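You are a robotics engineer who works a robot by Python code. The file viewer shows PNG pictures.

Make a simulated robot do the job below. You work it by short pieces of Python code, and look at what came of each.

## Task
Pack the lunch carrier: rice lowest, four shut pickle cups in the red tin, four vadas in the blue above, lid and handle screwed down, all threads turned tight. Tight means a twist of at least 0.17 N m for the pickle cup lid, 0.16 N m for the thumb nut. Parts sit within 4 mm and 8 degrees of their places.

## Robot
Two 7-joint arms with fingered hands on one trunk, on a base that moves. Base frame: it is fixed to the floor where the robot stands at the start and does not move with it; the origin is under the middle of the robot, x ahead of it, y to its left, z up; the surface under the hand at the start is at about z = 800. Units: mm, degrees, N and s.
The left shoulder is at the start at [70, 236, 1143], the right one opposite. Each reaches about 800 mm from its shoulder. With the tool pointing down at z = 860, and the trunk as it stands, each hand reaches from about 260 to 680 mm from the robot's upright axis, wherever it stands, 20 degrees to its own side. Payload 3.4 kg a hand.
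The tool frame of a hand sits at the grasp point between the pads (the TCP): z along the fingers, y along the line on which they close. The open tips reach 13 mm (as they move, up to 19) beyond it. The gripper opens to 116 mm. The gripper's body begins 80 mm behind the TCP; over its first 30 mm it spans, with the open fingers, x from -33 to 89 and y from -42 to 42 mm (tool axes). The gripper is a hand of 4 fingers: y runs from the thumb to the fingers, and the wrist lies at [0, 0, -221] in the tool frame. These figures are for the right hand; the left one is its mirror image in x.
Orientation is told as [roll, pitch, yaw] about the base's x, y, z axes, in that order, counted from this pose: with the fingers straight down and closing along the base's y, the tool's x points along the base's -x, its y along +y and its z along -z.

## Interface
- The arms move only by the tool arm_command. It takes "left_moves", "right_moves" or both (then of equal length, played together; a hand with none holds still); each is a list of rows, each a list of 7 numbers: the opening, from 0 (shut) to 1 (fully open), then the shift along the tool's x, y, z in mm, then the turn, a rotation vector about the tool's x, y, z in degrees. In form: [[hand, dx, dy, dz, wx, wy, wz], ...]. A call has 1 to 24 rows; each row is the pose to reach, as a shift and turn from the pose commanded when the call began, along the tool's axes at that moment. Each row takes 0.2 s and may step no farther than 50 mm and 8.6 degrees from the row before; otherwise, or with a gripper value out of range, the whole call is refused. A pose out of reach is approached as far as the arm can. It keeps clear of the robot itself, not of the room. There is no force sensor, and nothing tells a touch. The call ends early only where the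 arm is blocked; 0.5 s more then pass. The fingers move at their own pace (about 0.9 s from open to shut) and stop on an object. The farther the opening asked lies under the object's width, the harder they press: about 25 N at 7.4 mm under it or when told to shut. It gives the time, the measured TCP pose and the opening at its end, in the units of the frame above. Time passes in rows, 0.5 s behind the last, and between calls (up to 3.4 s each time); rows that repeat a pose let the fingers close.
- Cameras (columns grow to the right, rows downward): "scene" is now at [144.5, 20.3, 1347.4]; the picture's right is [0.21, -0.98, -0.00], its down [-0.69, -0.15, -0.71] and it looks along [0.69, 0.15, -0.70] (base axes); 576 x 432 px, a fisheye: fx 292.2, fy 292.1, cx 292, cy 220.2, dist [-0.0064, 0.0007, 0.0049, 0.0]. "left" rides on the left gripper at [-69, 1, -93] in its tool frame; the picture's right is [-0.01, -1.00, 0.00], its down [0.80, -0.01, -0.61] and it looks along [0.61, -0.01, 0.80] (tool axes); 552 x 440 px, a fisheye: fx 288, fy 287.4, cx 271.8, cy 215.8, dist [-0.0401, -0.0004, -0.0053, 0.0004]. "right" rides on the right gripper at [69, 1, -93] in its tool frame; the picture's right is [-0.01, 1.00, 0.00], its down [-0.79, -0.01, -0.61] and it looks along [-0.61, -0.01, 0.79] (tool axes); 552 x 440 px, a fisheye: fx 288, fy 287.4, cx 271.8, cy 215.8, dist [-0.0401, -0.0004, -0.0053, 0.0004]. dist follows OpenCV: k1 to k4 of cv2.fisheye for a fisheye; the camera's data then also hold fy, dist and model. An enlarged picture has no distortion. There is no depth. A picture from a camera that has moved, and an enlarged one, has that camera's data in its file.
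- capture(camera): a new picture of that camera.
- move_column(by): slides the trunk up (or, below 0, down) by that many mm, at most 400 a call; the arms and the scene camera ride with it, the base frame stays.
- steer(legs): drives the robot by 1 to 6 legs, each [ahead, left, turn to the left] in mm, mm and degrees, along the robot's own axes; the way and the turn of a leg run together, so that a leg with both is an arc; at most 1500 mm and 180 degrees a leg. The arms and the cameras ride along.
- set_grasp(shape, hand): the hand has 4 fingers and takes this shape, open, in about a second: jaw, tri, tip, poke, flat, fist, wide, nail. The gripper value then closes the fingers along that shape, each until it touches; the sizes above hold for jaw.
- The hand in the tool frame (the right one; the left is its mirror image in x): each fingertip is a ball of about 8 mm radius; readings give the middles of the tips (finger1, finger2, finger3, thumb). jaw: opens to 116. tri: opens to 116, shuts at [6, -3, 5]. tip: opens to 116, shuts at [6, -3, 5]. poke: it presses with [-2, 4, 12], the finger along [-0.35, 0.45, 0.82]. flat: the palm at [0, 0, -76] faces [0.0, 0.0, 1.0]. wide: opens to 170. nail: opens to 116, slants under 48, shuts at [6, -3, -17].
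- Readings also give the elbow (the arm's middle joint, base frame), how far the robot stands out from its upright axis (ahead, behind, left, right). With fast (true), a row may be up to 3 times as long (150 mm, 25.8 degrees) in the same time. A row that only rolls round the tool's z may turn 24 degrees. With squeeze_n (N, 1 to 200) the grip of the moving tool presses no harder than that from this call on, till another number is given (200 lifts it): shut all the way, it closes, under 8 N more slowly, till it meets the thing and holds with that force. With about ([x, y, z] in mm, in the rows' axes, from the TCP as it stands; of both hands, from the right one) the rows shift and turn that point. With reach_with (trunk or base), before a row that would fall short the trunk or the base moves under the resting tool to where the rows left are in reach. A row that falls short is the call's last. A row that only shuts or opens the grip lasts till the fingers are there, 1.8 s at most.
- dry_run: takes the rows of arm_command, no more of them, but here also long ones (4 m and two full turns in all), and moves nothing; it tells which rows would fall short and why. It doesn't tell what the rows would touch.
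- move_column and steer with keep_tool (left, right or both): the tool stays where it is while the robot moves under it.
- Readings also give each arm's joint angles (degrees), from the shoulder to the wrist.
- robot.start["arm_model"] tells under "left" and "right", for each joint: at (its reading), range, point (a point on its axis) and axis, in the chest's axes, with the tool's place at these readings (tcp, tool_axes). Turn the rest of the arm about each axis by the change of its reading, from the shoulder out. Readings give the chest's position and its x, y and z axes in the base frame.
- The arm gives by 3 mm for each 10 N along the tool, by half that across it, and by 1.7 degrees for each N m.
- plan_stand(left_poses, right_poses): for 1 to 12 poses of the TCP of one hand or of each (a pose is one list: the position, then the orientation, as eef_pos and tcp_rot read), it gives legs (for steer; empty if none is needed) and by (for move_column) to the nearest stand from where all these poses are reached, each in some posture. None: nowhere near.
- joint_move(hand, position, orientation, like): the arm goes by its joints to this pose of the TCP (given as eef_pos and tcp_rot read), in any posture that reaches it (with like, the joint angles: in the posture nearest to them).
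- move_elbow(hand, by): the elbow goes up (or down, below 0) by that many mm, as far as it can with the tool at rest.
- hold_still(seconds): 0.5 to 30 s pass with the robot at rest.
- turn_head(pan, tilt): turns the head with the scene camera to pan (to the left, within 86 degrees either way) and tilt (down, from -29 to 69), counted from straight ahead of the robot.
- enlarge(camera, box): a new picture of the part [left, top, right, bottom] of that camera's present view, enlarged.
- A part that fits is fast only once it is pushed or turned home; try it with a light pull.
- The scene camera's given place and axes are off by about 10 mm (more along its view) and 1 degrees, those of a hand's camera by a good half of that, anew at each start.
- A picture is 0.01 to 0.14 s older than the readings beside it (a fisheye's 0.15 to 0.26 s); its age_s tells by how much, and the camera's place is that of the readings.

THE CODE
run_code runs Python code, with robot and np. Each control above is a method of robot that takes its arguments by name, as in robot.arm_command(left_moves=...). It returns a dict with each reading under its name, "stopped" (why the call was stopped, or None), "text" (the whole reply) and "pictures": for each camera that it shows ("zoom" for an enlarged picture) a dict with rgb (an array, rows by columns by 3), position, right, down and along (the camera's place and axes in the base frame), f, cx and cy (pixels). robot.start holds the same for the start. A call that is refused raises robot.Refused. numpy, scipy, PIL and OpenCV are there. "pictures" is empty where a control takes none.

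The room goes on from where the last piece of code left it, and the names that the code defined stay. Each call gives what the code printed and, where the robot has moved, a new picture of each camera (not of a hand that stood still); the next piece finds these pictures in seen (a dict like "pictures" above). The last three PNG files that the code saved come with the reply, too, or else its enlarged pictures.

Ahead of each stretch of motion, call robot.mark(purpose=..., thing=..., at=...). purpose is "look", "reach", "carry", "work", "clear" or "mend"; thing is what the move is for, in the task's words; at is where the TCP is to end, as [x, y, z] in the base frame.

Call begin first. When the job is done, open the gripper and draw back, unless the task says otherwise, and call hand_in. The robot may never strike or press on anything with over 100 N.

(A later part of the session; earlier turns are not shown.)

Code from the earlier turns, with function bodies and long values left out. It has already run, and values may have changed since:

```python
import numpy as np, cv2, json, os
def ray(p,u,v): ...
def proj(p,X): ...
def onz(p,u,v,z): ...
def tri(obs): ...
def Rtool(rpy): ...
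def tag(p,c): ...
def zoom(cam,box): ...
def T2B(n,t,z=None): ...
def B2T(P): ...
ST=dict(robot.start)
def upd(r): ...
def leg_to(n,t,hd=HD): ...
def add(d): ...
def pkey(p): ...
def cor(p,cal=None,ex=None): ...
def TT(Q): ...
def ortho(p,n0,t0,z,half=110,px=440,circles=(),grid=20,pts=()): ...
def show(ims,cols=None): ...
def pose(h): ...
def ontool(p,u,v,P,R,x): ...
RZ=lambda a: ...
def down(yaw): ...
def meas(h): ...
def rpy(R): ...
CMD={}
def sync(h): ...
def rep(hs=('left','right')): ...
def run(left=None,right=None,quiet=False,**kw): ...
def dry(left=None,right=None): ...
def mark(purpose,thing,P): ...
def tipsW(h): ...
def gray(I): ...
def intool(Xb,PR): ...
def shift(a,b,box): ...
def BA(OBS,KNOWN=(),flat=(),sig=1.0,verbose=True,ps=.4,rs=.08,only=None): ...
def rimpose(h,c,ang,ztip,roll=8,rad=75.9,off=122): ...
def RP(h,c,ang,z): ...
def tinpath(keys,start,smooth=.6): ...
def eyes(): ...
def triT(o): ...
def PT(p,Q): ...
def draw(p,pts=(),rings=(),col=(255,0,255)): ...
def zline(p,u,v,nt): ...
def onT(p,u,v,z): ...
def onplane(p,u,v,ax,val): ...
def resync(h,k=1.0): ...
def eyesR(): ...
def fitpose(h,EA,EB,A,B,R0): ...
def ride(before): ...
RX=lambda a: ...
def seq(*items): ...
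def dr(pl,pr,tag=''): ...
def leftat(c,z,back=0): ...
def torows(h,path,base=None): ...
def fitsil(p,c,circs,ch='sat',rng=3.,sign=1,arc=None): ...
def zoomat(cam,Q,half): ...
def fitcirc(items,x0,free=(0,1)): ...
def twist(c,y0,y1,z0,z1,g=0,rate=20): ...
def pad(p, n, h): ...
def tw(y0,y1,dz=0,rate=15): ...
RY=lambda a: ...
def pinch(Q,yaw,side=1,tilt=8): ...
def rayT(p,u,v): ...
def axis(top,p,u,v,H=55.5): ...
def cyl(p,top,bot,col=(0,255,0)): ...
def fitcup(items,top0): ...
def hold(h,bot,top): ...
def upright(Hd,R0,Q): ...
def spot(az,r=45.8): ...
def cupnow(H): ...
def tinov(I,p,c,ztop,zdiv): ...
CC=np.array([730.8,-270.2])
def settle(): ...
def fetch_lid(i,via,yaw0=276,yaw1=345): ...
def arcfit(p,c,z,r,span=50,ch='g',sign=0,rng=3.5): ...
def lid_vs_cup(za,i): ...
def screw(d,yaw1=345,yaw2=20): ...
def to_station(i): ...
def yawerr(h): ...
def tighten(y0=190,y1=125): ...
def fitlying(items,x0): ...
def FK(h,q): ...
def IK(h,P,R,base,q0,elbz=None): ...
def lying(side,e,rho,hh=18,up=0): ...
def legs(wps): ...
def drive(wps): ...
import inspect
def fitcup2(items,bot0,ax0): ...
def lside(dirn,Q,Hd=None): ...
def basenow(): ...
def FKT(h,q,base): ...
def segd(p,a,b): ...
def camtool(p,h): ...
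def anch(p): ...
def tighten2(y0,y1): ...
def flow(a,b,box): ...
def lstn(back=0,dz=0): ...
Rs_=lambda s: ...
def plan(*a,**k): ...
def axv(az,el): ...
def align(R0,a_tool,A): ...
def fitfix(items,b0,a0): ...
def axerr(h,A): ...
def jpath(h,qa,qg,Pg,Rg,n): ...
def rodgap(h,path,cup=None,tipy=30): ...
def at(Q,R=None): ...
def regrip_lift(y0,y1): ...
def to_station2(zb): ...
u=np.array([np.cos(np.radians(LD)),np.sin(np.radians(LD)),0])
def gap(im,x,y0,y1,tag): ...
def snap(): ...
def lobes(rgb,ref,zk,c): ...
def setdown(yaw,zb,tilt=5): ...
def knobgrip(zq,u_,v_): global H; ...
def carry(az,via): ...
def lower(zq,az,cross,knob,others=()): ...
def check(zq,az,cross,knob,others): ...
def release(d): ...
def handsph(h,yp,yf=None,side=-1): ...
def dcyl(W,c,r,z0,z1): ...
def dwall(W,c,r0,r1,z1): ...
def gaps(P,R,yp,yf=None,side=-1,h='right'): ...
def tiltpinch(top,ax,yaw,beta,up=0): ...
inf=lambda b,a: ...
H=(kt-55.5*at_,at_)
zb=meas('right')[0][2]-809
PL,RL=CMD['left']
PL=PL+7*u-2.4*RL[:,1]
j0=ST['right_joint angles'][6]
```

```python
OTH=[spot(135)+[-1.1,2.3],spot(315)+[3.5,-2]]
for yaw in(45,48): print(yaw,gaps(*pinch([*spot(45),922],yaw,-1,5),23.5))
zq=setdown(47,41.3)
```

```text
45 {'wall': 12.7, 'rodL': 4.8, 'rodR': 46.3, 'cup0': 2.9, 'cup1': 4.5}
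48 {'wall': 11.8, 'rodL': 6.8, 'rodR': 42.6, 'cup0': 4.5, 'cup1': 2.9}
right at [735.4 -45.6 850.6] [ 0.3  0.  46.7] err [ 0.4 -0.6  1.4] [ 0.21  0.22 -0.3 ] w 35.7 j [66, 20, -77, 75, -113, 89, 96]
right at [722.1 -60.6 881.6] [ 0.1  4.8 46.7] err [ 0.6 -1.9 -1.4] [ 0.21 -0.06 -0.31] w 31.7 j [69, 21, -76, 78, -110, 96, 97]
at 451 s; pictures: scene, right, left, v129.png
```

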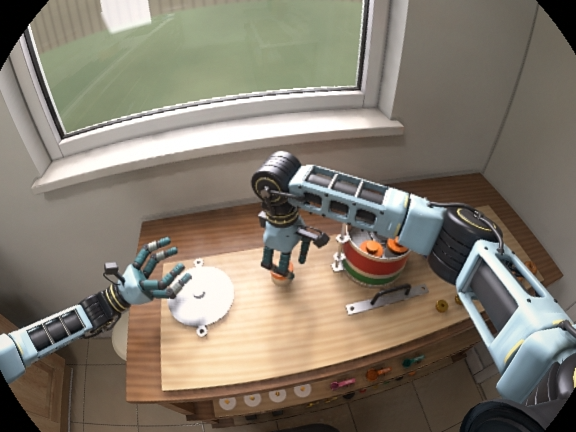

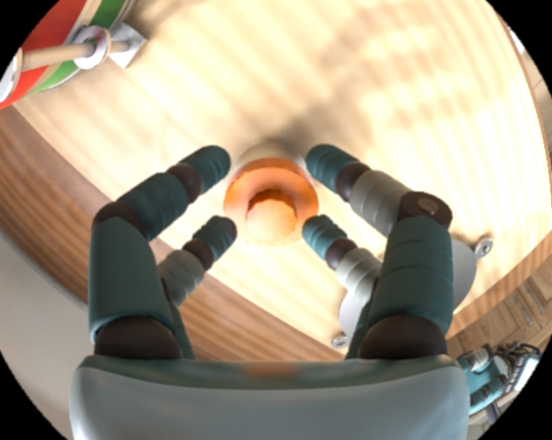

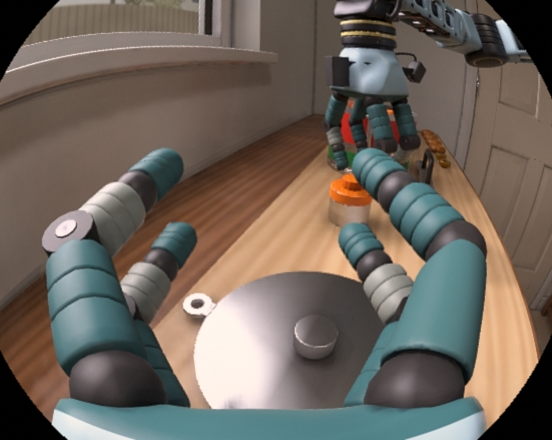

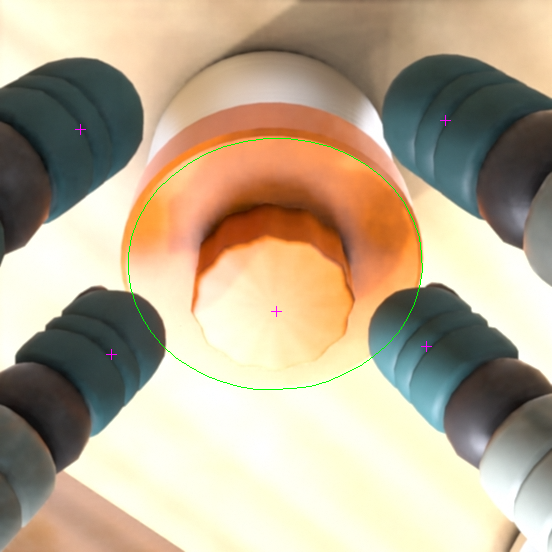

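```python
src=inspect.getsource(knobgrip).replace('(m[2]-865)-2.2','(m[2]-865.3)-1.4');exec(src)
knobgrip(zq,273,303)
```

```text
offset [-0.2  0.2  0. ] tips z 875.8
right at [721.6 -58.7 871.6] [ 0.1  4.7 46.7] err [ 0.3 -0.2  0.5] [ 0.29 -0.13 -0.31] w 15.8 j [68, 20, -77, 78, -110, 95, 97]
[[18.8, 5.1, 0.1], [-18.6, 17.8, 3.7], [-18.9, -16.9, 4.0], [17.7, -7.2, 1.1]]
right at [720.5 -59.2 884. ] [ 0.1  4.8 46.7] err [-0.9 -0.7 -1.1] [ 0.21 -0.06 -0.31] w 15.8 j [69, 21, -76, 78, -110, 97, 98]
[[18.8, 5.1, 0.1], [-18.6, 17.8, 3.7], [-18.9, -16.9, 4.0], [17.7, -7.2, 1.1]]
at 455 s; pictures: scene, right, v130.png
```

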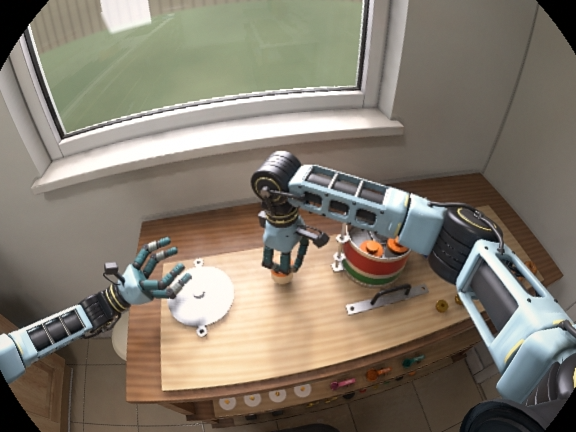

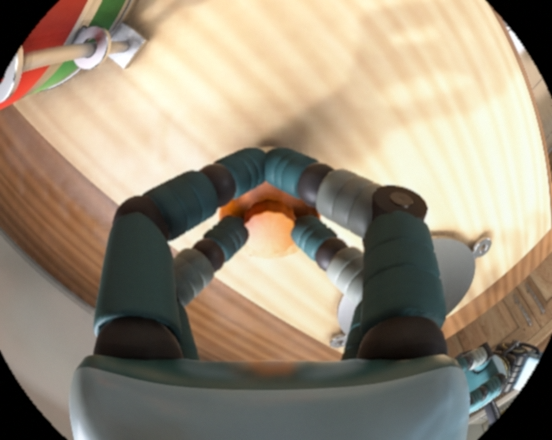

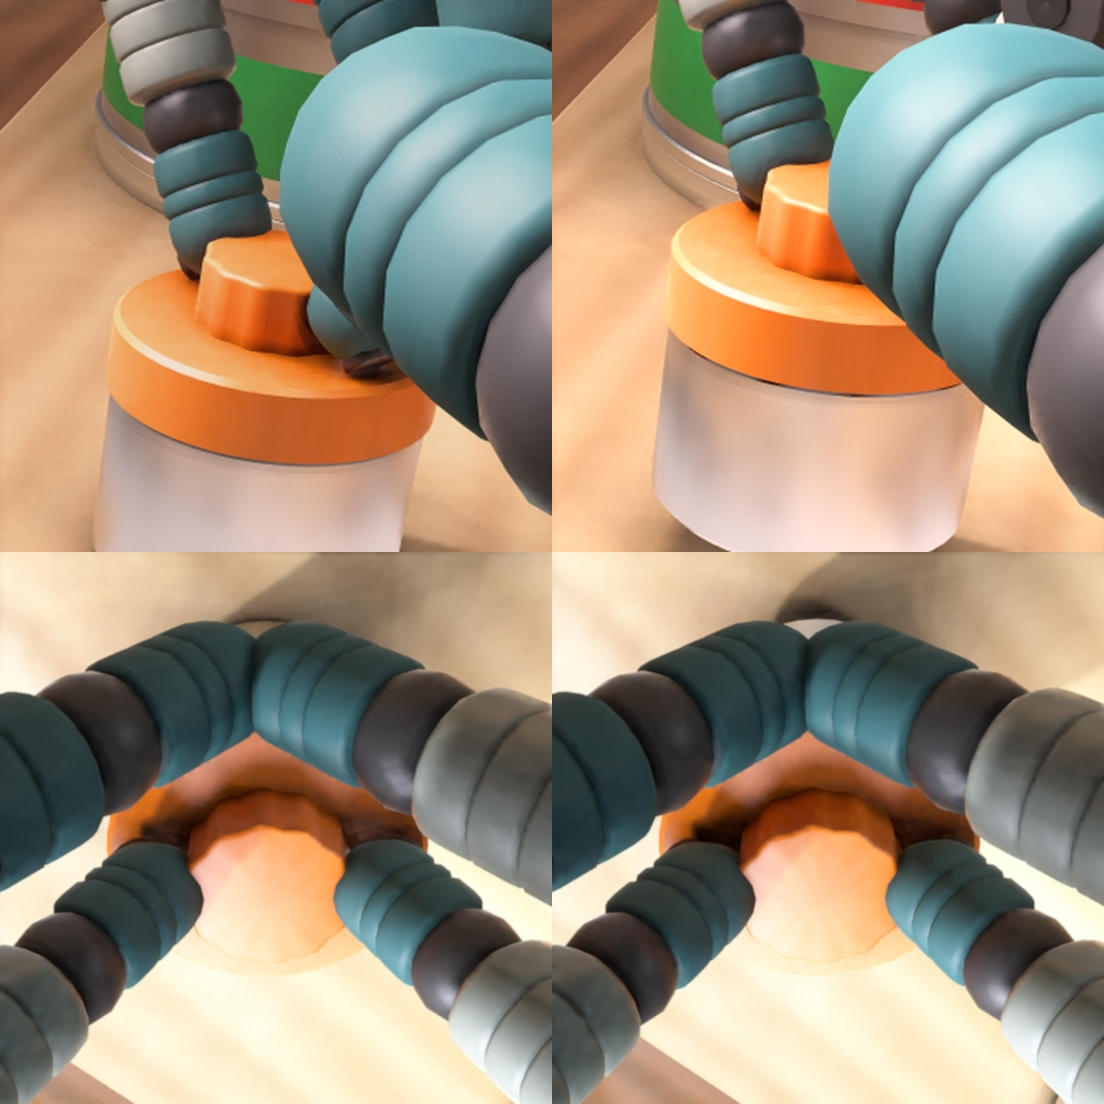

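```python
zq=carry(45,[([755,-52,868],90),([812,-115,940],150),([818,-205,945],150)])
```

```text
(np.float64(24.1), 'row', 14, 'L', 'part', [-19, 34, -15])
17 rows; every row is in reach
right fingertips at the last pose, as now bent (base frame): [[779.0, 5.0, 1002.0], [782.0, 44.0, 994.0], [814.0, 31.0, 994.0], [790.0, 1.0, 1000.0]]
right at [ 749.8 -252.9  999. ] [ 0.1  4.8 46.7] err [ 0.3 -0.3 -1.6] [ 0.21 -0.06 -0.31] w 15.9 j [82, 45, -72, 80, -99, 105, 76]
[[18.8, 5.1, 0.1], [-18.6, 17.8, 3.7], [-18.9, -16.9, 4.0], [17.7, -7.2, 1.1]]
[ 762.4 -239.1  992. ] [ 762.4 -238.9  936.5] [ 763.01547739 -237.6453841 ]
at 460 s; pictures: scene, right, v131.png
```

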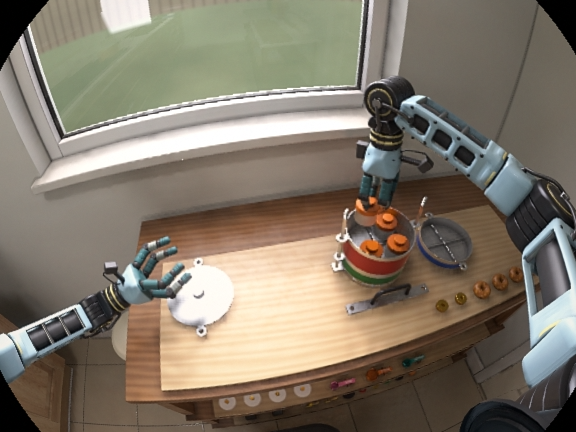

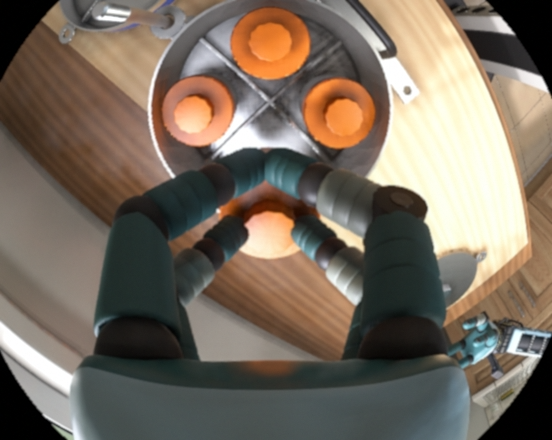

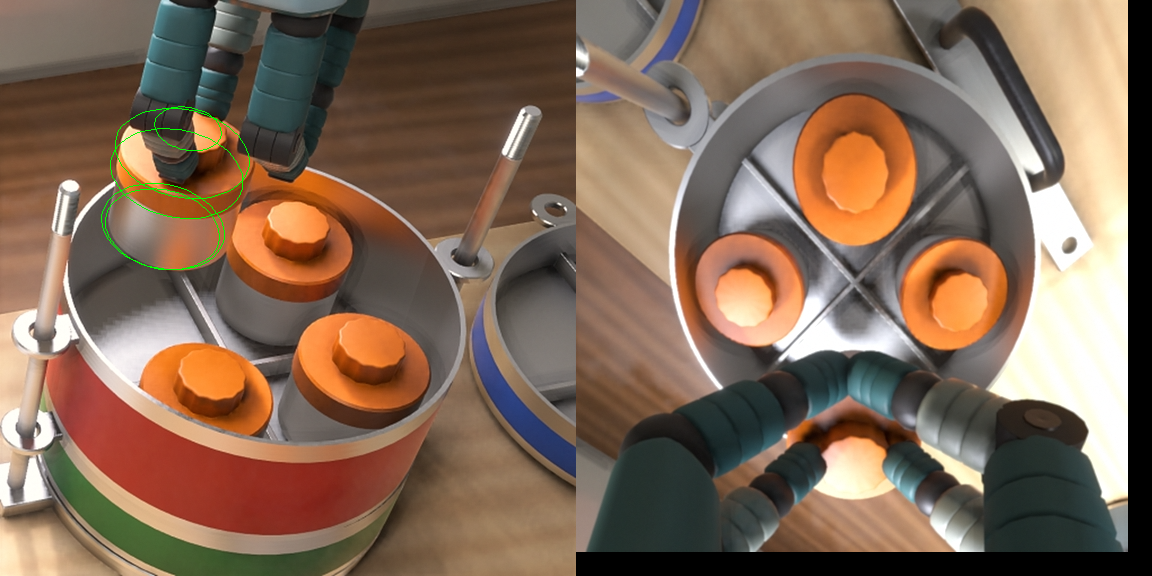

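```python
zq=lower(zq,45,(278,281),(279,465),[(167,297),(385,303),(280,171)])
```

```text
cross [ 732.2 -269.8  876.5] knob [ 762.  -239.2  992. ] model [ 762.4 -239.1  992. ] d [2.4 2. ] model d [0.7 1.4]
other [ 36.  -35.6]
other [-34.1  35.4]
other [-33.3 -33.8]
(np.float64(8.6), 'row', 8, 'L', 'part', [-19, 47, -36])
right at [ 751.1 -251.5  933.5] [ 0.1  4.8 46.7] err [ 0.  -0.7 -2.1] [ 0.21 -0.06 -0.31] w 15.9 j [76, 45, -75, 80, -102, 98, 76]
[ 763.6 -237.7  926.5] [ 763.7 -237.5  871. ] [ 763.01547739 -237.6453841 ]
at 463 s; pictures: scene, right, v132.png
```

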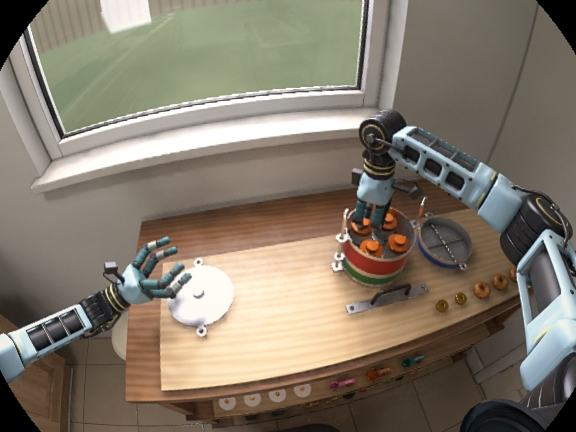

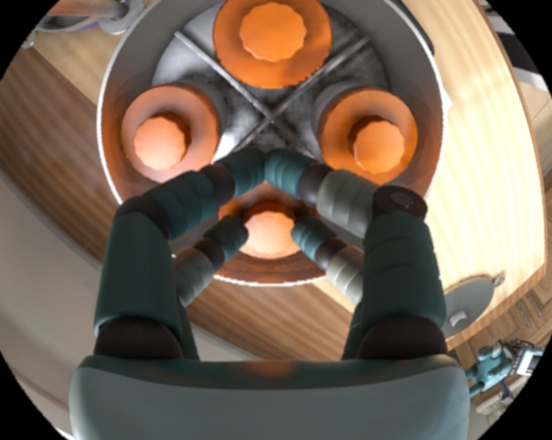

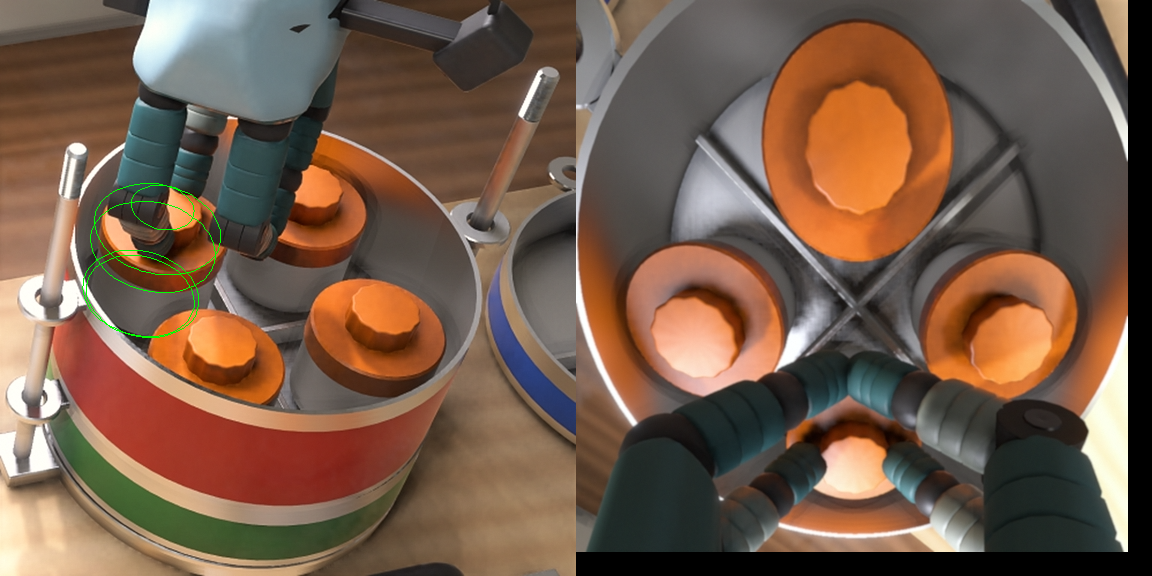

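```python
d=check(zq,45,(281,306),(279,465),[(119,336),(436,345),(281,146)])
def release2(d,g=.268):
    P,R=CMD['right'];Q=P+[*d,866.0-cupnow(H)[1][2]]
    mark('carry','pickle cup',Q)
    run(right=plan('right',[(Q,None,None,25)],smooth=.3)+[(Q,R,.1)],quiet=True)
    mark('clear','pickle cup',Q+[0,0,7])
    run(right=[(Q,R,g),(Q,R,g),(Q+[0,0,2],R,g),(Q+[0,0,7],R,g)]);print(ST['right_fingertips'])
    za=zoom('right',[130,0,410,280]);z1=zoom('right',[190,130,355,295]);show([za['rgb'],z1['rgb']]);return anch(za)
zq=release2(np.clip(d*.6,-1.5,1.5))
```

```text
cross [ 731.5 -268.7  876.5] knob [ 763.  -237.8  926.5] d [0.7 1.7]
others [array([ 35.3, -35.7]), array([-33.4,  34.3]), array([-32.3, -34.8])] mid of others - cross [ 1.  -0.7]
free tips [[ 734.5 -261.6  935. ]
 [ 744.1 -269.3  933.9]]
right at [ 750.8 -251.6  937.1] [ 0.1  4.8 46.7] err [-0.7 -1.8 -0.6] [ 0.21 -0.06 -0.31] w 32.3 j [76, 44, -75, 79, -102, 98, 76]
[[19.1, 24.0, 4.7], [-18.7, 22.9, 3.9], [-19.8, -23.2, 3.8], [18.5, -23.8, 4.5]]
at 465 s; pictures: scene, right, v133.png
```

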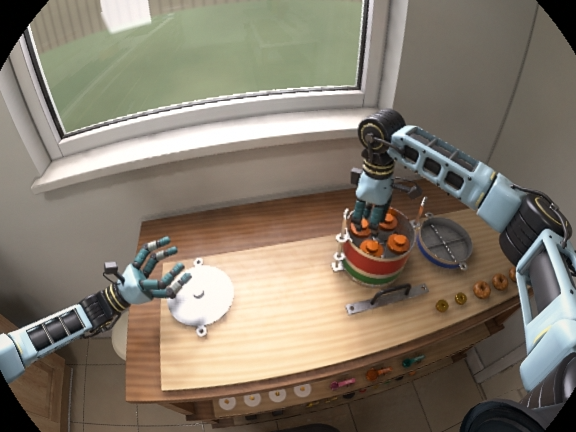

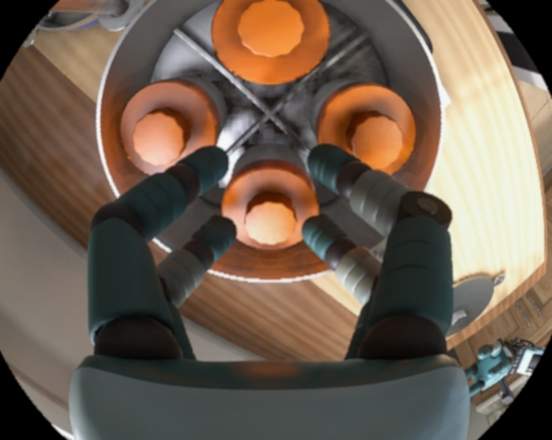

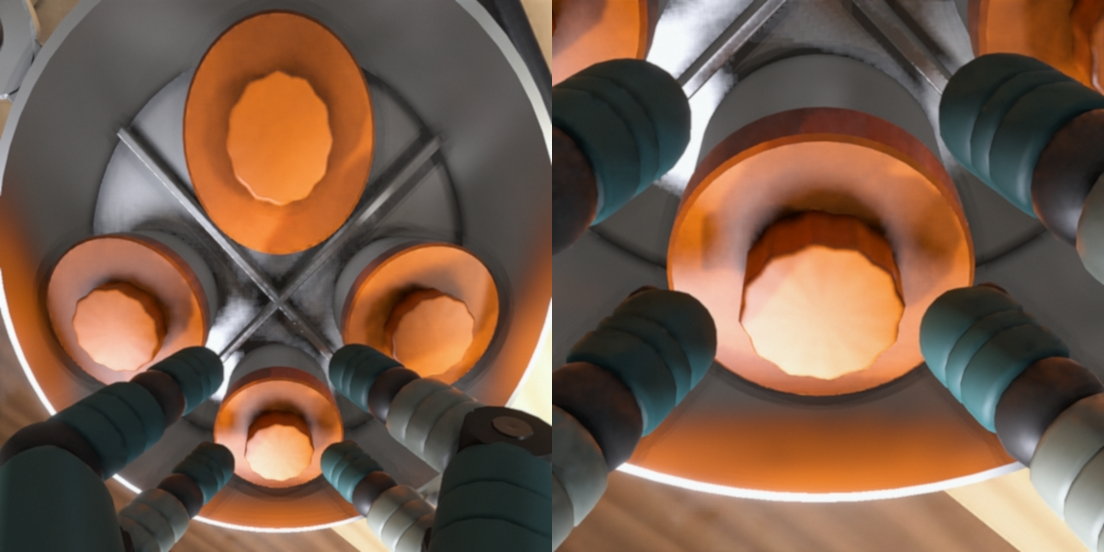

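```python
cx=onT(zq,278,301,876.5);print('cross',cx)
KN={}
for nm,az,px in(('cup1',315,(117,328)),('cup2',135,(433,335)),('cup3',225,(280,137)),('cup4',45,(279,452))):
    k=onT(zq,*px,921.7);q=(k-cx)[:2];KN[az]=k[:2];print(nm,k,q.round(1),'r',np.linalg.norm(q).round(1),'off',(q-(spot(az)-CC)).round(1))
zr=zoom('right',[70,0,470,310]);zr=anch(zr);show([draw(zr,rings=[([*cx[:2],927.5],77)]+[([*(cx[:2]+spot(a)-CC),910.3],25.5) for a in KN])])
```

```text
cross [ 731.4 -270.3  876.5]
cup1 [ 766.6 -306.5  921.7] [ 35.2 -36.2] r 50.5 off [ 2.6 -4. ]
cup2 [ 696.6 -235.8  921.7] [-34.8  34.5] r 49.0 off [-2.2  2.3]
cup3 [ 697.7 -305.1  921.7] [-33.7 -34.8] r 48.4 off [-1.5 -2.2]
cup4 [ 762.8 -237.7  921.7] [31.4 32.6] r 45.3 off [-0.8  0. ]
at 465 s; pictures: v134.png
```

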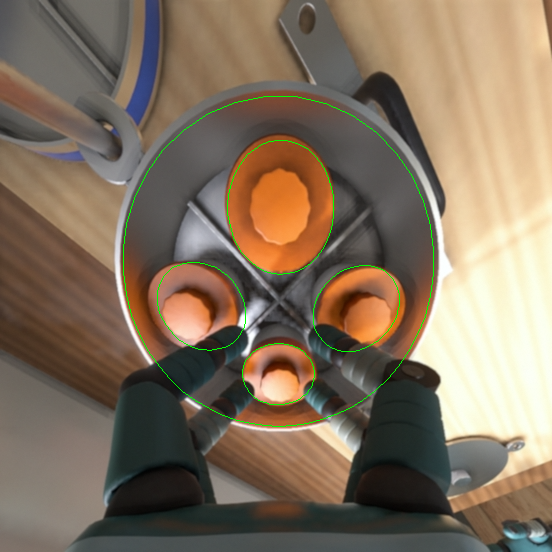

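```python
KK={315:CC+[34.7,-35.3],135:CC+[-33.8,34.1],225:CC+[-32.8,-34.2],45:CC+[31.3,32.2]}
OTH=[KK[225],KK[45]]
for az,side in((315,1),(135,-1)):
  for yaw in(127,130,133):
    for tl in(3,5):
        a=gaps(*pinch([*KK[az],922.3],yaw,side,tl),22.5,side=side);b=gaps(*pinch([*spot(az),922.3],yaw,side,tl),23.2,side=side);print(az,yaw,tl,list(a.values()),list(b.values()))
```

```text
315 127 3 [8.0, 69.6, 10.9, 5.1, 1.6] [10.3, 66.9, 14.1, 4.5, -1.1]
315 127 5 [7.7, 72.9, 9.3, 6.2, 2.1] [9.9, 69.2, 12.5, 5.5, 0.3]
315 130 3 [9.1, 68.5, 8.7, 4.1, 1.5] [11.4, 64.7, 11.8, 3.8, -1.1]
315 130 5 [8.8, 70.4, 7.3, 5.4, 2.0] [11.0, 66.6, 10.2, 4.9, 0.4]
315 133 3 [10.3, 66.2, 6.7, 3.9, 2.0] [12.6, 62.3, 9.6, 3.5, -0.9]
315 133 5 [9.9, 68.0, 5.4, 4.8, 2.5] [12.2, 64.1, 8.2, 4.1, 0.4]
135 127 3 [9.1, 10.4, 34.1, 2.2, 3.9] [10.3, 12.2, 32.7, -0.1, 3.6]
135 127 5 [8.8, 8.9, 37.3, 2.6, 5.0] [9.9, 10.6, 35.8, 0.8, 4.8]
135 130 3 [10.2, 8.3, 37.6, 2.5, 3.5] [11.4, 9.9, 36.3, 0.4, 3.5]
135 130 5 [9.9, 6.9, 40.4, 2.9, 4.3] [11.0, 8.5, 39.1, 1.1, 3.9]
135 133 3 [11.4, 6.4, 41.3, 3.4, 2.1] [12.6, 7.9, 40.0, 1.4, 1.4]
135 133 5 [11.0, 5.1, 43.9, 3.7, 2.5] [12.2, 6.5, 42.5, 2.0, 1.9]
at 465 s; pictures: none, as the robot has not moved
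```

```python
resync('right',.5);P,R=CMD['right'];OTH=list(KK.values())
Pk,Rk=pinch([*KK[315],935],130,1,5)
pr=plan('right',[(P+[-2,-3,16],None,.268,50),([742,-268,958],down(85),.268,80),(Pk+[-3,5,14],Rk,.268,80),(Pk,Rk,.268,40)],smooth=.4)
gs=[min(gaps(p,r,24,side=1).values()) for p,r,g in pr];print(gs)
if min(gs[1:])>3:
    mark('mend','pickle cup',Pk-[0,0,13])
    run(right=pr,quiet=True);settle();rep(['right']);print(tipsW('right'))
    za=zoom('right',[180,70,360,250]);zq=anch(za);show([draw(zq,pts=list(tipsW('right')))])
```

```text
[5.8, 7.4, 12.2, 19.1, 19.0, 19.4, 20.4, 20.6, 19.8, 19.4, 19.6, 20.2, 14.0, 9.3, 7.2, 6.4]
right at [ 753.  -291.   940.4] [  0.   -5.2 129.8] err [-0.6  0.3 -0.9] [ 0.15  0.13 -0.2 ] w 32.4 j [76, 50, -73, 75, -95, 95, -17]
[[ 746.5 -320.7  934. ]
 [ 723.3 -291.1  938.2]
 [ 758.  -260.8  938.4]
 [ 782.8 -289.6  934.2]]
at 469 s; pictures: scene, right, v135.png
```

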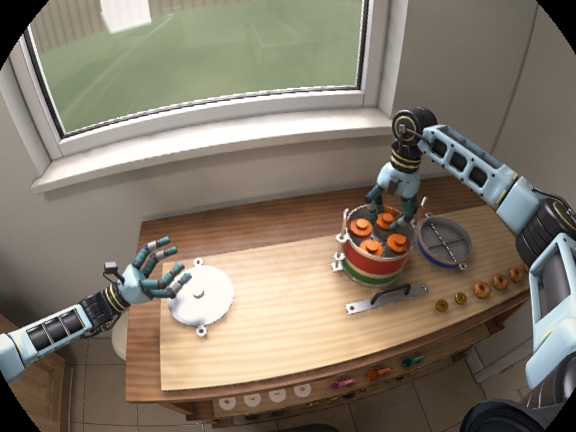

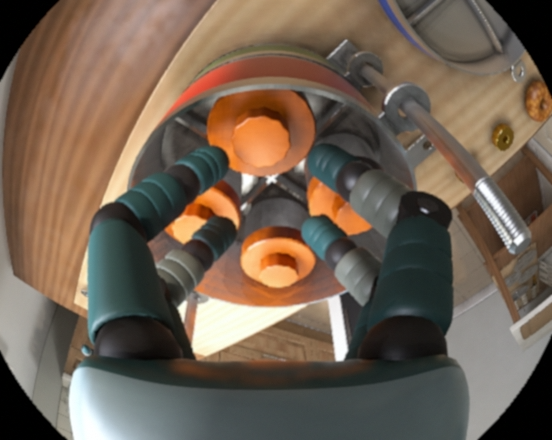

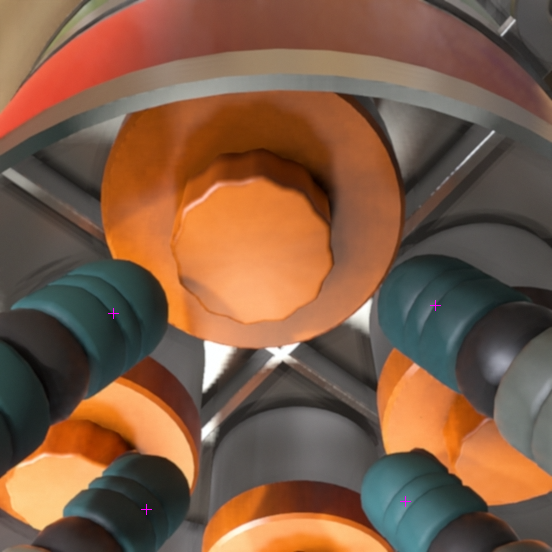

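```python
k=onT(zq,252,251,921.7);cx=onT(zq,283,351,876.5);T=tipsW('right');m=T[[0,3]].mean(0);P,R=meas('right')
print(k,cx,'rel',(k-cx)[:2],'r',np.linalg.norm((k-cx)[:2]),'k-m',(k-m).round(1),(R.T@(k-m)).round(1))
print(fitcirc([(zq,[(101,205),(404,205),(255,348),(130,290),(375,290)],-.8,25.8)],[*k[:2],910.3],free=(0,1,2)))
```

```text
[ 769.3 -305.3  921.7] [ 732.8 -269.6  876.5] rel [ 36.5 -35.7] r 51.056243496755606 k-m [  4.6  -0.2 -12.4] [ 4.2 -3.5 12.1]
(array([ 768.41, -303.97,  909.78]), np.float64(0.24))
at 469 s; pictures: none, as the robot has not moved
```

```python
def reseat(dxy,dz,shift,g=.262):
    P,R=CMD['right'];Q=P+[*dxy,dz]
    mark('mend','pickle cup',Q+[*shift,0])
    run(right=plan('right',[(Q+[0,0,8],None,.237,30),(Q,None,.237,20)],smooth=.3)+[(Q,R,g_) for g_ in(.237,.1,.1,.1)]);print(ST['right_fingertips']);z0=zoom('right',[180,70,360,290])
    S=np.array([*shift,0.])
    run(right=[(Q+[0,0,3.5],R,.1),(Q+S*.5+[0,0,3.5],R,.1),(Q+S+[0,0,3.5],R,.1),(Q+S+[0,0,1.5],R,.1),(Q+S+[0,0,1.2],R,.1),(Q+S+[0,0,1.2],R,.1)],quiet=True)
    Q=Q+S+[0,0,1.2]
    run(right=[(Q,R,g),(Q,R,g),(Q+[0,0,2],R,g),(Q+[0,0,8],R,g)]);print(ST['right_fingertips'])
    za=zoom('right',[180,70,360,290]);show([z0['rgb'],za['rgb']]);return anch(za)
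zq=reseat([3.6,.5],-12.4,[-3.4,2.8])
```

```text
right at [ 756.  -292.3  929. ] [  0.   -5.2 129.8] err [-1.2 -1.5  0.1] [ 0.15  0.13 -0.2 ] w 17.6 j [75, 49, -74, 74, -96, 93, -17]
[[19.2, 18.6, 3.9], [-18.8, 5.3, -0.5], [-19.0, -5.0, -0.2], [18.4, -15.6, 4.0]]
right at [ 753.8 -288.7  936.4] [  0.   -5.2 129.8] err [-0.  -0.7 -1.7] [ 0.15  0.13 -0.2 ] w 31.2 j [76, 50, -73, 75, -96, 94, -16]
[[18.5, 23.4, 5.2], [-19.6, 22.9, 4.5], [-19.1, -22.9, 5.1], [18.3, -22.6, 3.4]]
at 475 s; pictures: scene, right, v136.png
```

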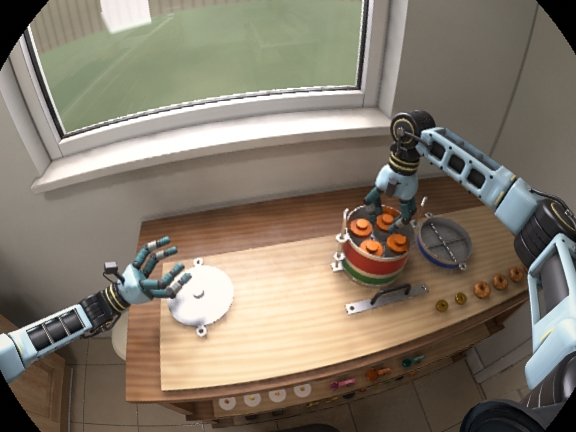

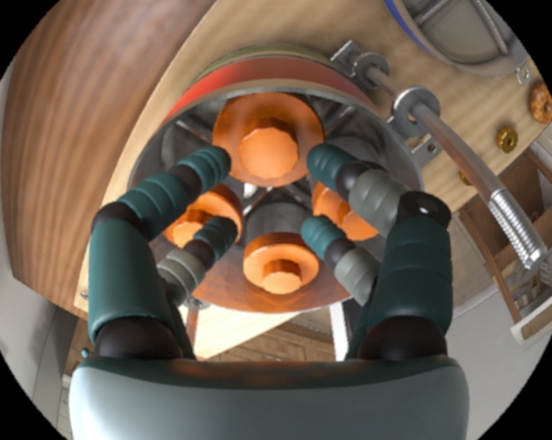

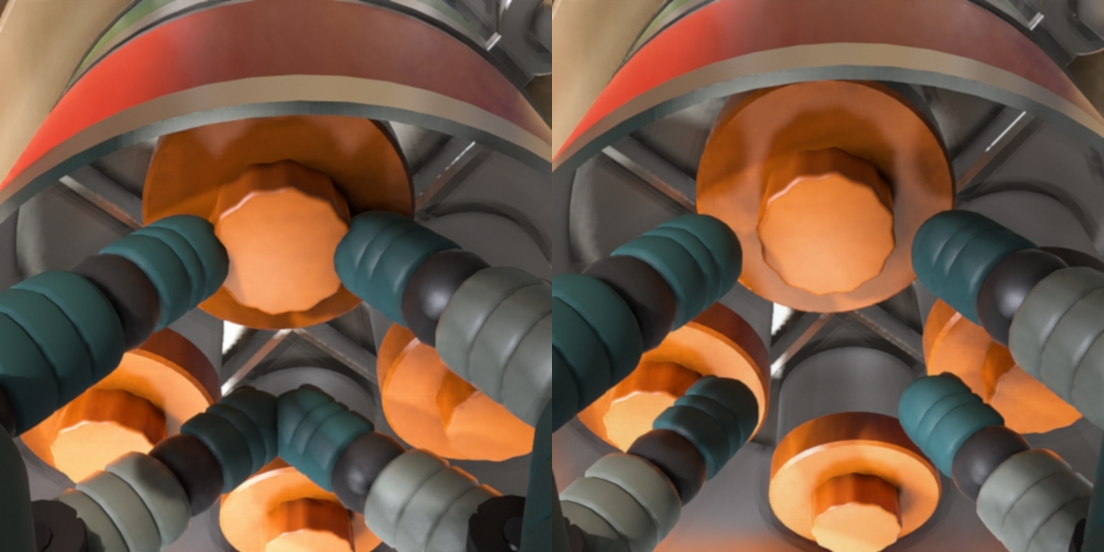

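```python
k=onT(zq,276,233,921.7);print(k,(k-cx)[:2])
resync('right',.5);P,R=CMD['right'];Pk,Rk=pinch([*KK[135],935.5],130,-1,5)
pr=plan('right',[(P+[-3,3,7],None,.262,30),(Pk+[3,-3,2],Rk,.262,70),(Pk,Rk,.262,30)],smooth=.3)
gs=[min(gaps(p,r,23.5).values()) for p,r,g in pr];print(gs)
if min(gs)>3:
    mark('mend','pickle cup',Pk-[0,0,13])
    run(right=pr,quiet=True);settle();rep(['right']);print(tipsW('right'))
    za=zoom('right',[130,0,410,280]);zq=anch(za);z1=anch(zoom('right',[190,130,355,295]));show([za['rgb'],draw(z1,pts=list(tipsW('right')))])
```

```text
[ 765.3 -303.1  921.7] [ 32.5 -33.5]
[5.3, 8.2, 9.1, 9.9, 11.6, 10.9, 7.6, 6.3]
right at [ 710.2 -251.6  942.6] [ -0.2   4.8 129.7] err [ 1.3 -1.3  0.8] [ 0.28 -0.02 -0.28] w 31.2 j [74, 56, -75, 100, -103, 93, 2]
[[ 704.3 -281.1  938.9]
 [ 680.4 -251.5  936.4]
 [ 715.9 -222.6  936. ]
 [ 739.4 -251.4  940.8]]
at 478 s; pictures: scene, right, v137.png
```

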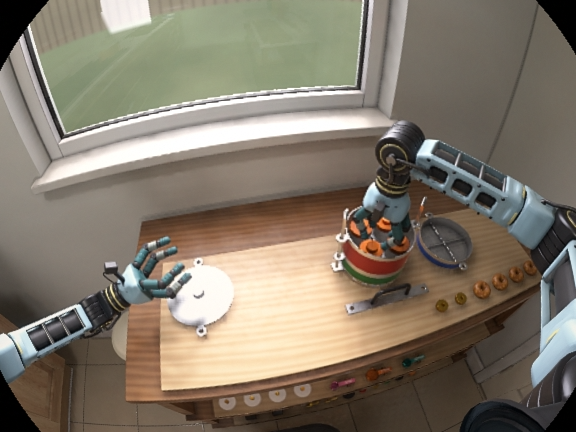

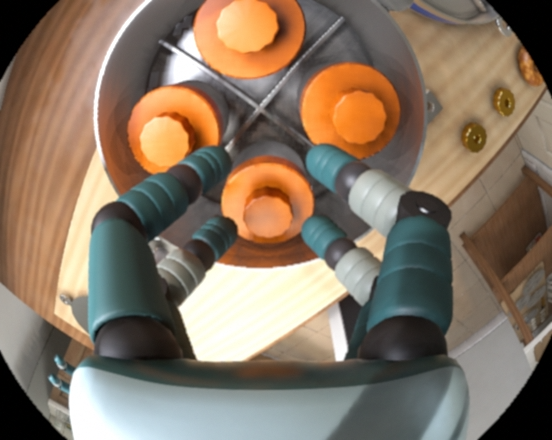

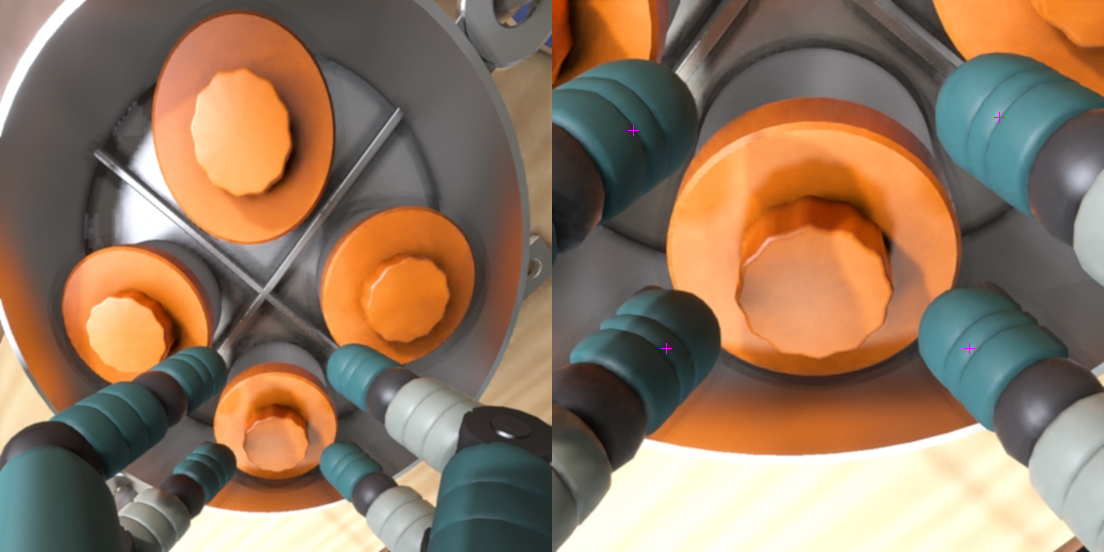

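```python
cx=onT(zq,265,292,876.5);print('cross',cx)
for nm,az,px in(('cup1',315,(241,132)),('cup2',135,(276,443)),('cup3',225,(408,299)),('cup4',45,(126,337))):
    k=onT(zq,*px,921.7);q=(k-cx)[:2];KN[az]=k[:2];print(nm,k,q.round(1),'r',np.linalg.norm(q).round(1),'off',(q-(spot(az)-CC)).round(1))
k=onT(z1,261,291,921.7);m=tipsW('right')[1:3].mean(0);P,R=meas('right');d=k-m;d[2]=0;d=d-R@[1.,.5,0]*[1,1,0];print(d,m)
```

```text
cross [ 732.8 -271.4  876.5]
cup1 [ 765.8 -305.7  921.7] [ 33.  -34.3] r 47.6 off [ 0.4 -2.1]
cup2 [ 699.4 -237.6  921.7] [-33.4  33.8] r 47.5 off [-0.8  1.6]
cup3 [ 700.9 -305.8  921.7] [-31.9 -34.4] r 46.9 off [ 0.3 -1.8]
cup4 [ 764.1 -238.8  921.7] [31.3 32.6] r 45.2 off [-0.9  0. ]
[0.99807658 0.73619549 0.        ] [ 698.15 -237.05  936.2 ]
at 478 s; pictures: none, as the robot has not moved
```

```python
zq=reseat([.8,.6],-(936.2-922.6)-.9,[1.5,-2.1])
za=zoom('right',[130,0,410,280]);zq=anch(za);show([za['rgb']])
```

```text
right at [ 710.5 -249.   928.2] [ -0.2   4.8 129.7] err [0.8 0.7 0.9] [ 0.28 -0.02 -0.28] w 16.6 j [73, 56, -76, 100, -104, 92, 2]
[[19.0, 3.7, -0.2], [-19.5, 17.6, 4.9], [-18.4, -17.7, 3.8], [17.9, -7.0, 0.2]]
right at [ 711.  -252.4  936.8] [ -0.2   4.8 129.7] err [-0.2 -0.6  0.3] [ 0.28 -0.02 -0.28] w 30.6 j [74, 56, -75, 100, -104, 93, 1]
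[[19.3, 22.4, 3.6], [-18.7, 22.4, 5.3], [-19.1, -22.9, 4.7], [17.3, -23.3, 4.3]]
at 488 s; pictures: scene, right, v138.png, v139.png
```

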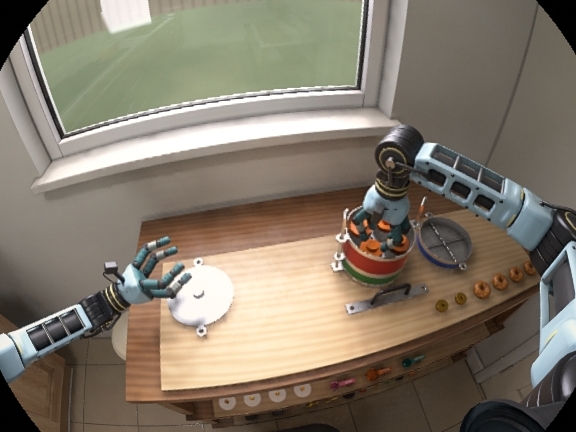

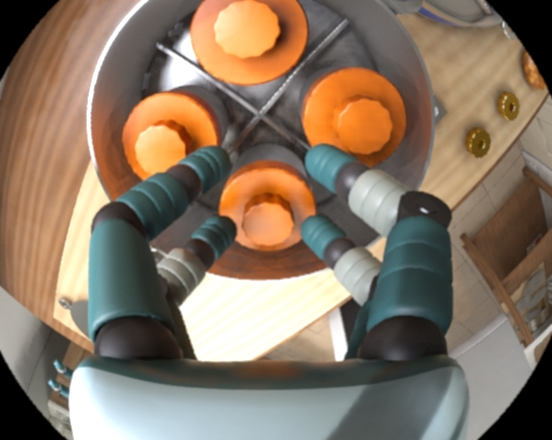

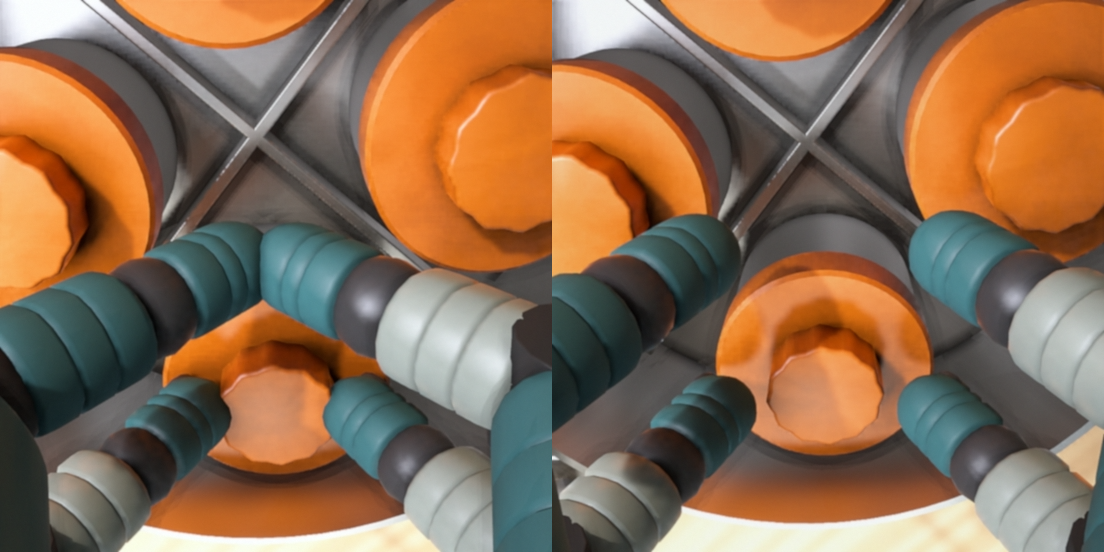

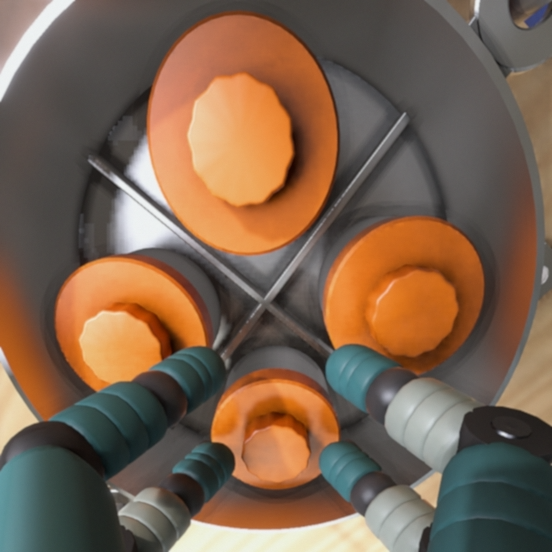

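```python
cx=onT(zq,266,302,876.5)
for nm,az,px in(('cup1',315,(241,140)),('cup2',135,(276,454)),('cup3',225,(416,312)),('cup4',45,(120,350))):
    q=(onT(zq,*px,921.7)-cx)[:2];print(nm,q.round(1),'r',np.linalg.norm(q).round(1),'off',(q-(spot(az)-CC)).round(1))
bs=basenow();qa=np.array(ST['left_joint angles']);PW=np.array([700.,375,960]);RW=down(90)
qg=IK('left',PW,RW,bs,[75,60,-90,95,-95,85,-10]);print(qa,qg)
jp=jpath('left',qa,qg[0],PW,RW,8)
for p,r in jp: print(p.round(0),r[:,2].round(2))
pl=plan('left',[(CMD['left'][0]+(PW-CMD['left'][0])*(i+1)/8+[45*np.sin(np.pi*(i+1)/8),0,15*np.sin(np.pi*(i+1)/8)],r,.45,200) for i,(p,r) in enumerate(jp)],smooth=.5)
resync('right',.5);P,R=CMD['right']
pr=plan('right',[(P+[0,0,40],None,.262,90),([722,-245,1035],down(112),.2,110),([735,-232,1045],down(92),.14,60)],smooth=.5)
print([min(gaps(p,r,8+58*g).values()) for p,r,g in pr]);dry(left=pl,right=pr)
```

```text
cup1 [ 33.7 -34.6] r 48.3 off [ 1.1 -2.4]
cup2 [-31.9  32.9] r 45.8 off [0.7 0.7]
cup3 [-32.2 -35.1] r 47.6 off [ 0.  -2.5]
cup4 [32.4 32.9] r 46.2 off [0.2 0.3]
[  53.4   56.1  -93.2   80.9 -150.4  -54.5  -55.9] (array([ 93.,  67., -96.,  97., -89.,  87.,  31.]), np.float64(0.0), array([ 426.,  508., 1196.]), array([ 700.,  375., 1181.]))
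[804. 199. 929.] [ 0.61 -0.79 -0.02]
[848. 233. 925.] [ 0.74 -0.64 -0.19]
[870. 270. 920.] [ 0.8  -0.47 -0.38]
[871. 305. 915.] [ 0.76 -0.32 -0.56]
[850. 333. 913.] [ 0.65 -0.19 -0.73]
[812. 353. 918.] [ 0.47 -0.1  -0.87]
[760. 366. 933.] [ 0.25 -0.04 -0.97]
[700. 375. 960.] [ 0.  0. -1.]
[7.7, 8.5, 10.6, 20.3, 27.8, 33.1, 36.0, 38.4, 40.2, 39.7]
23 rows; every row is in reach
left fingertips at the last pose, as now bent (base frame): [[483.0, 598.0, 955.0], [496.0, 563.0, 954.0], [571.0, 590.0, 954.0], [558.0, 626.0, 954.0]]
right fingertips at the last pose, as now bent (base frame): [[756.0, 10.0, 1041.0], [742.0, 45.0, 1041.0], [784.0, 62.0, 1041.0], [798.0, 28.0, 1041.0]]
at 488 s; pictures: scene
```

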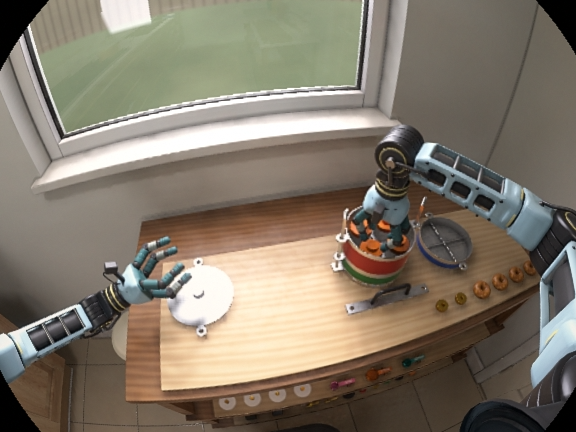

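```python
mark('clear','pickle cup',[735,-232,1045])
run(left=pl,right=pr)
mark('reach','blue tin',[718,-497,1045])
drive([(200,-230,0)])
print(ST['head pan, tilt'])
zs=zoomat('scene',[722,-491,830],120);zv=zoomat('scene',[556,-616,820],140);show([zs['rgb'],zv['rgb']])
```

```text
left at [698.8 374.8 960.1] [ 0.2  0.3 90.1] err [-1.2 -0.2  0.1] [-0.3  0.2  0.1] w 52.1 j [115, 64, -123, 98, 100, -79, -150]
right at [ 734.8 -231.9 1044.6] [ 0.3 -0.2 91.7] err [-0.2  0.1 -0.4] [ 0.19  0.31 -0.3 ] w 17.2 j [85, 47, -70, 87, -94, 106, 36]
[ 197.29724643 -234.97924706   19.9       ] [580.0, 263.0, 543.0, 491.0]
left at [679.3 111.7 958.9] [ 0.2  0.2 90.7] err [ 1.9  3.1 -1.1] [-0.2  0.2  0.3] w 52.1 j [115, 64, -123, 98, 100, -79, -150]
right at [ 717.4 -493.8 1045.5] [ 0.3 -0.2 92.2] err [0.8 4.3 0.5] [ 0.19  0.31 -0.2 ] w 17.2 j [85, 47, -70, 87, -94, 106, 36]
[-12.0, 44.5]
at 495 s; pictures: scene, right, left, v140.png
```

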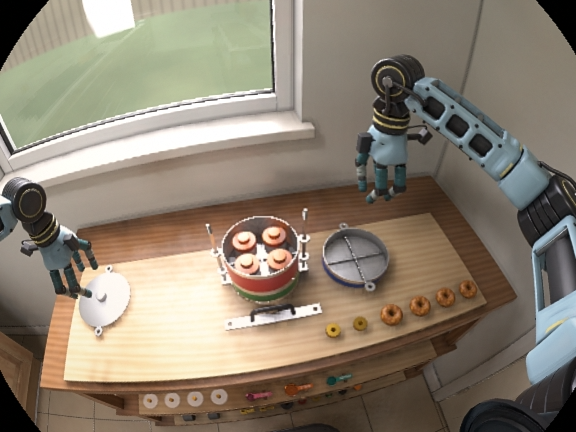

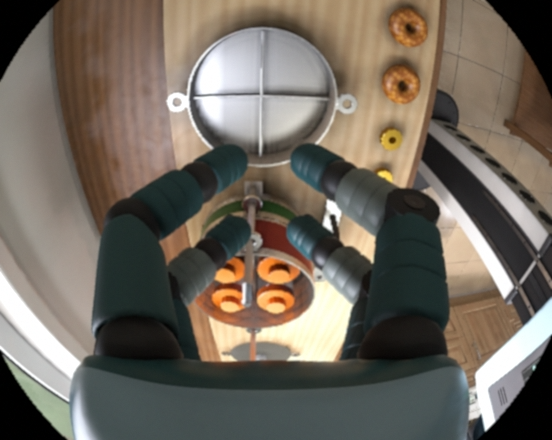

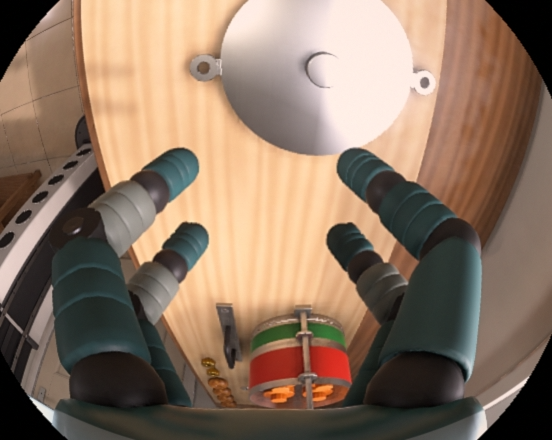

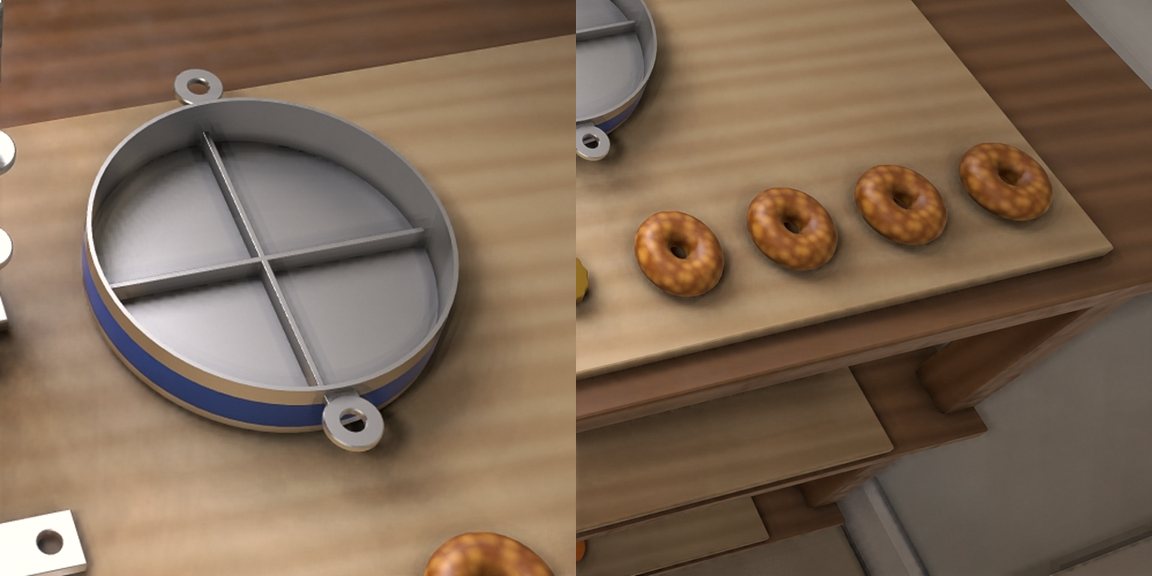

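```python
zb_=anch(zoom('right',[160,15,365,175]));print(zb_['rgb'].shape)
BT=np.array([722.6,-491.3])
ov=lambda p:draw(p,pts=[[*BT,827],[629.3,-491.7,842],[815.6,-490.8,842]],rings=[([*BT,847],77),([*BT,817],77),([629.3,-491.7,842],5.5),([815.6,-490.8,842],5.5)])
show([ov(zb_),ov(zs)])
```

```text
(552, 552, 3)
at 495 s; pictures: v141.png
```

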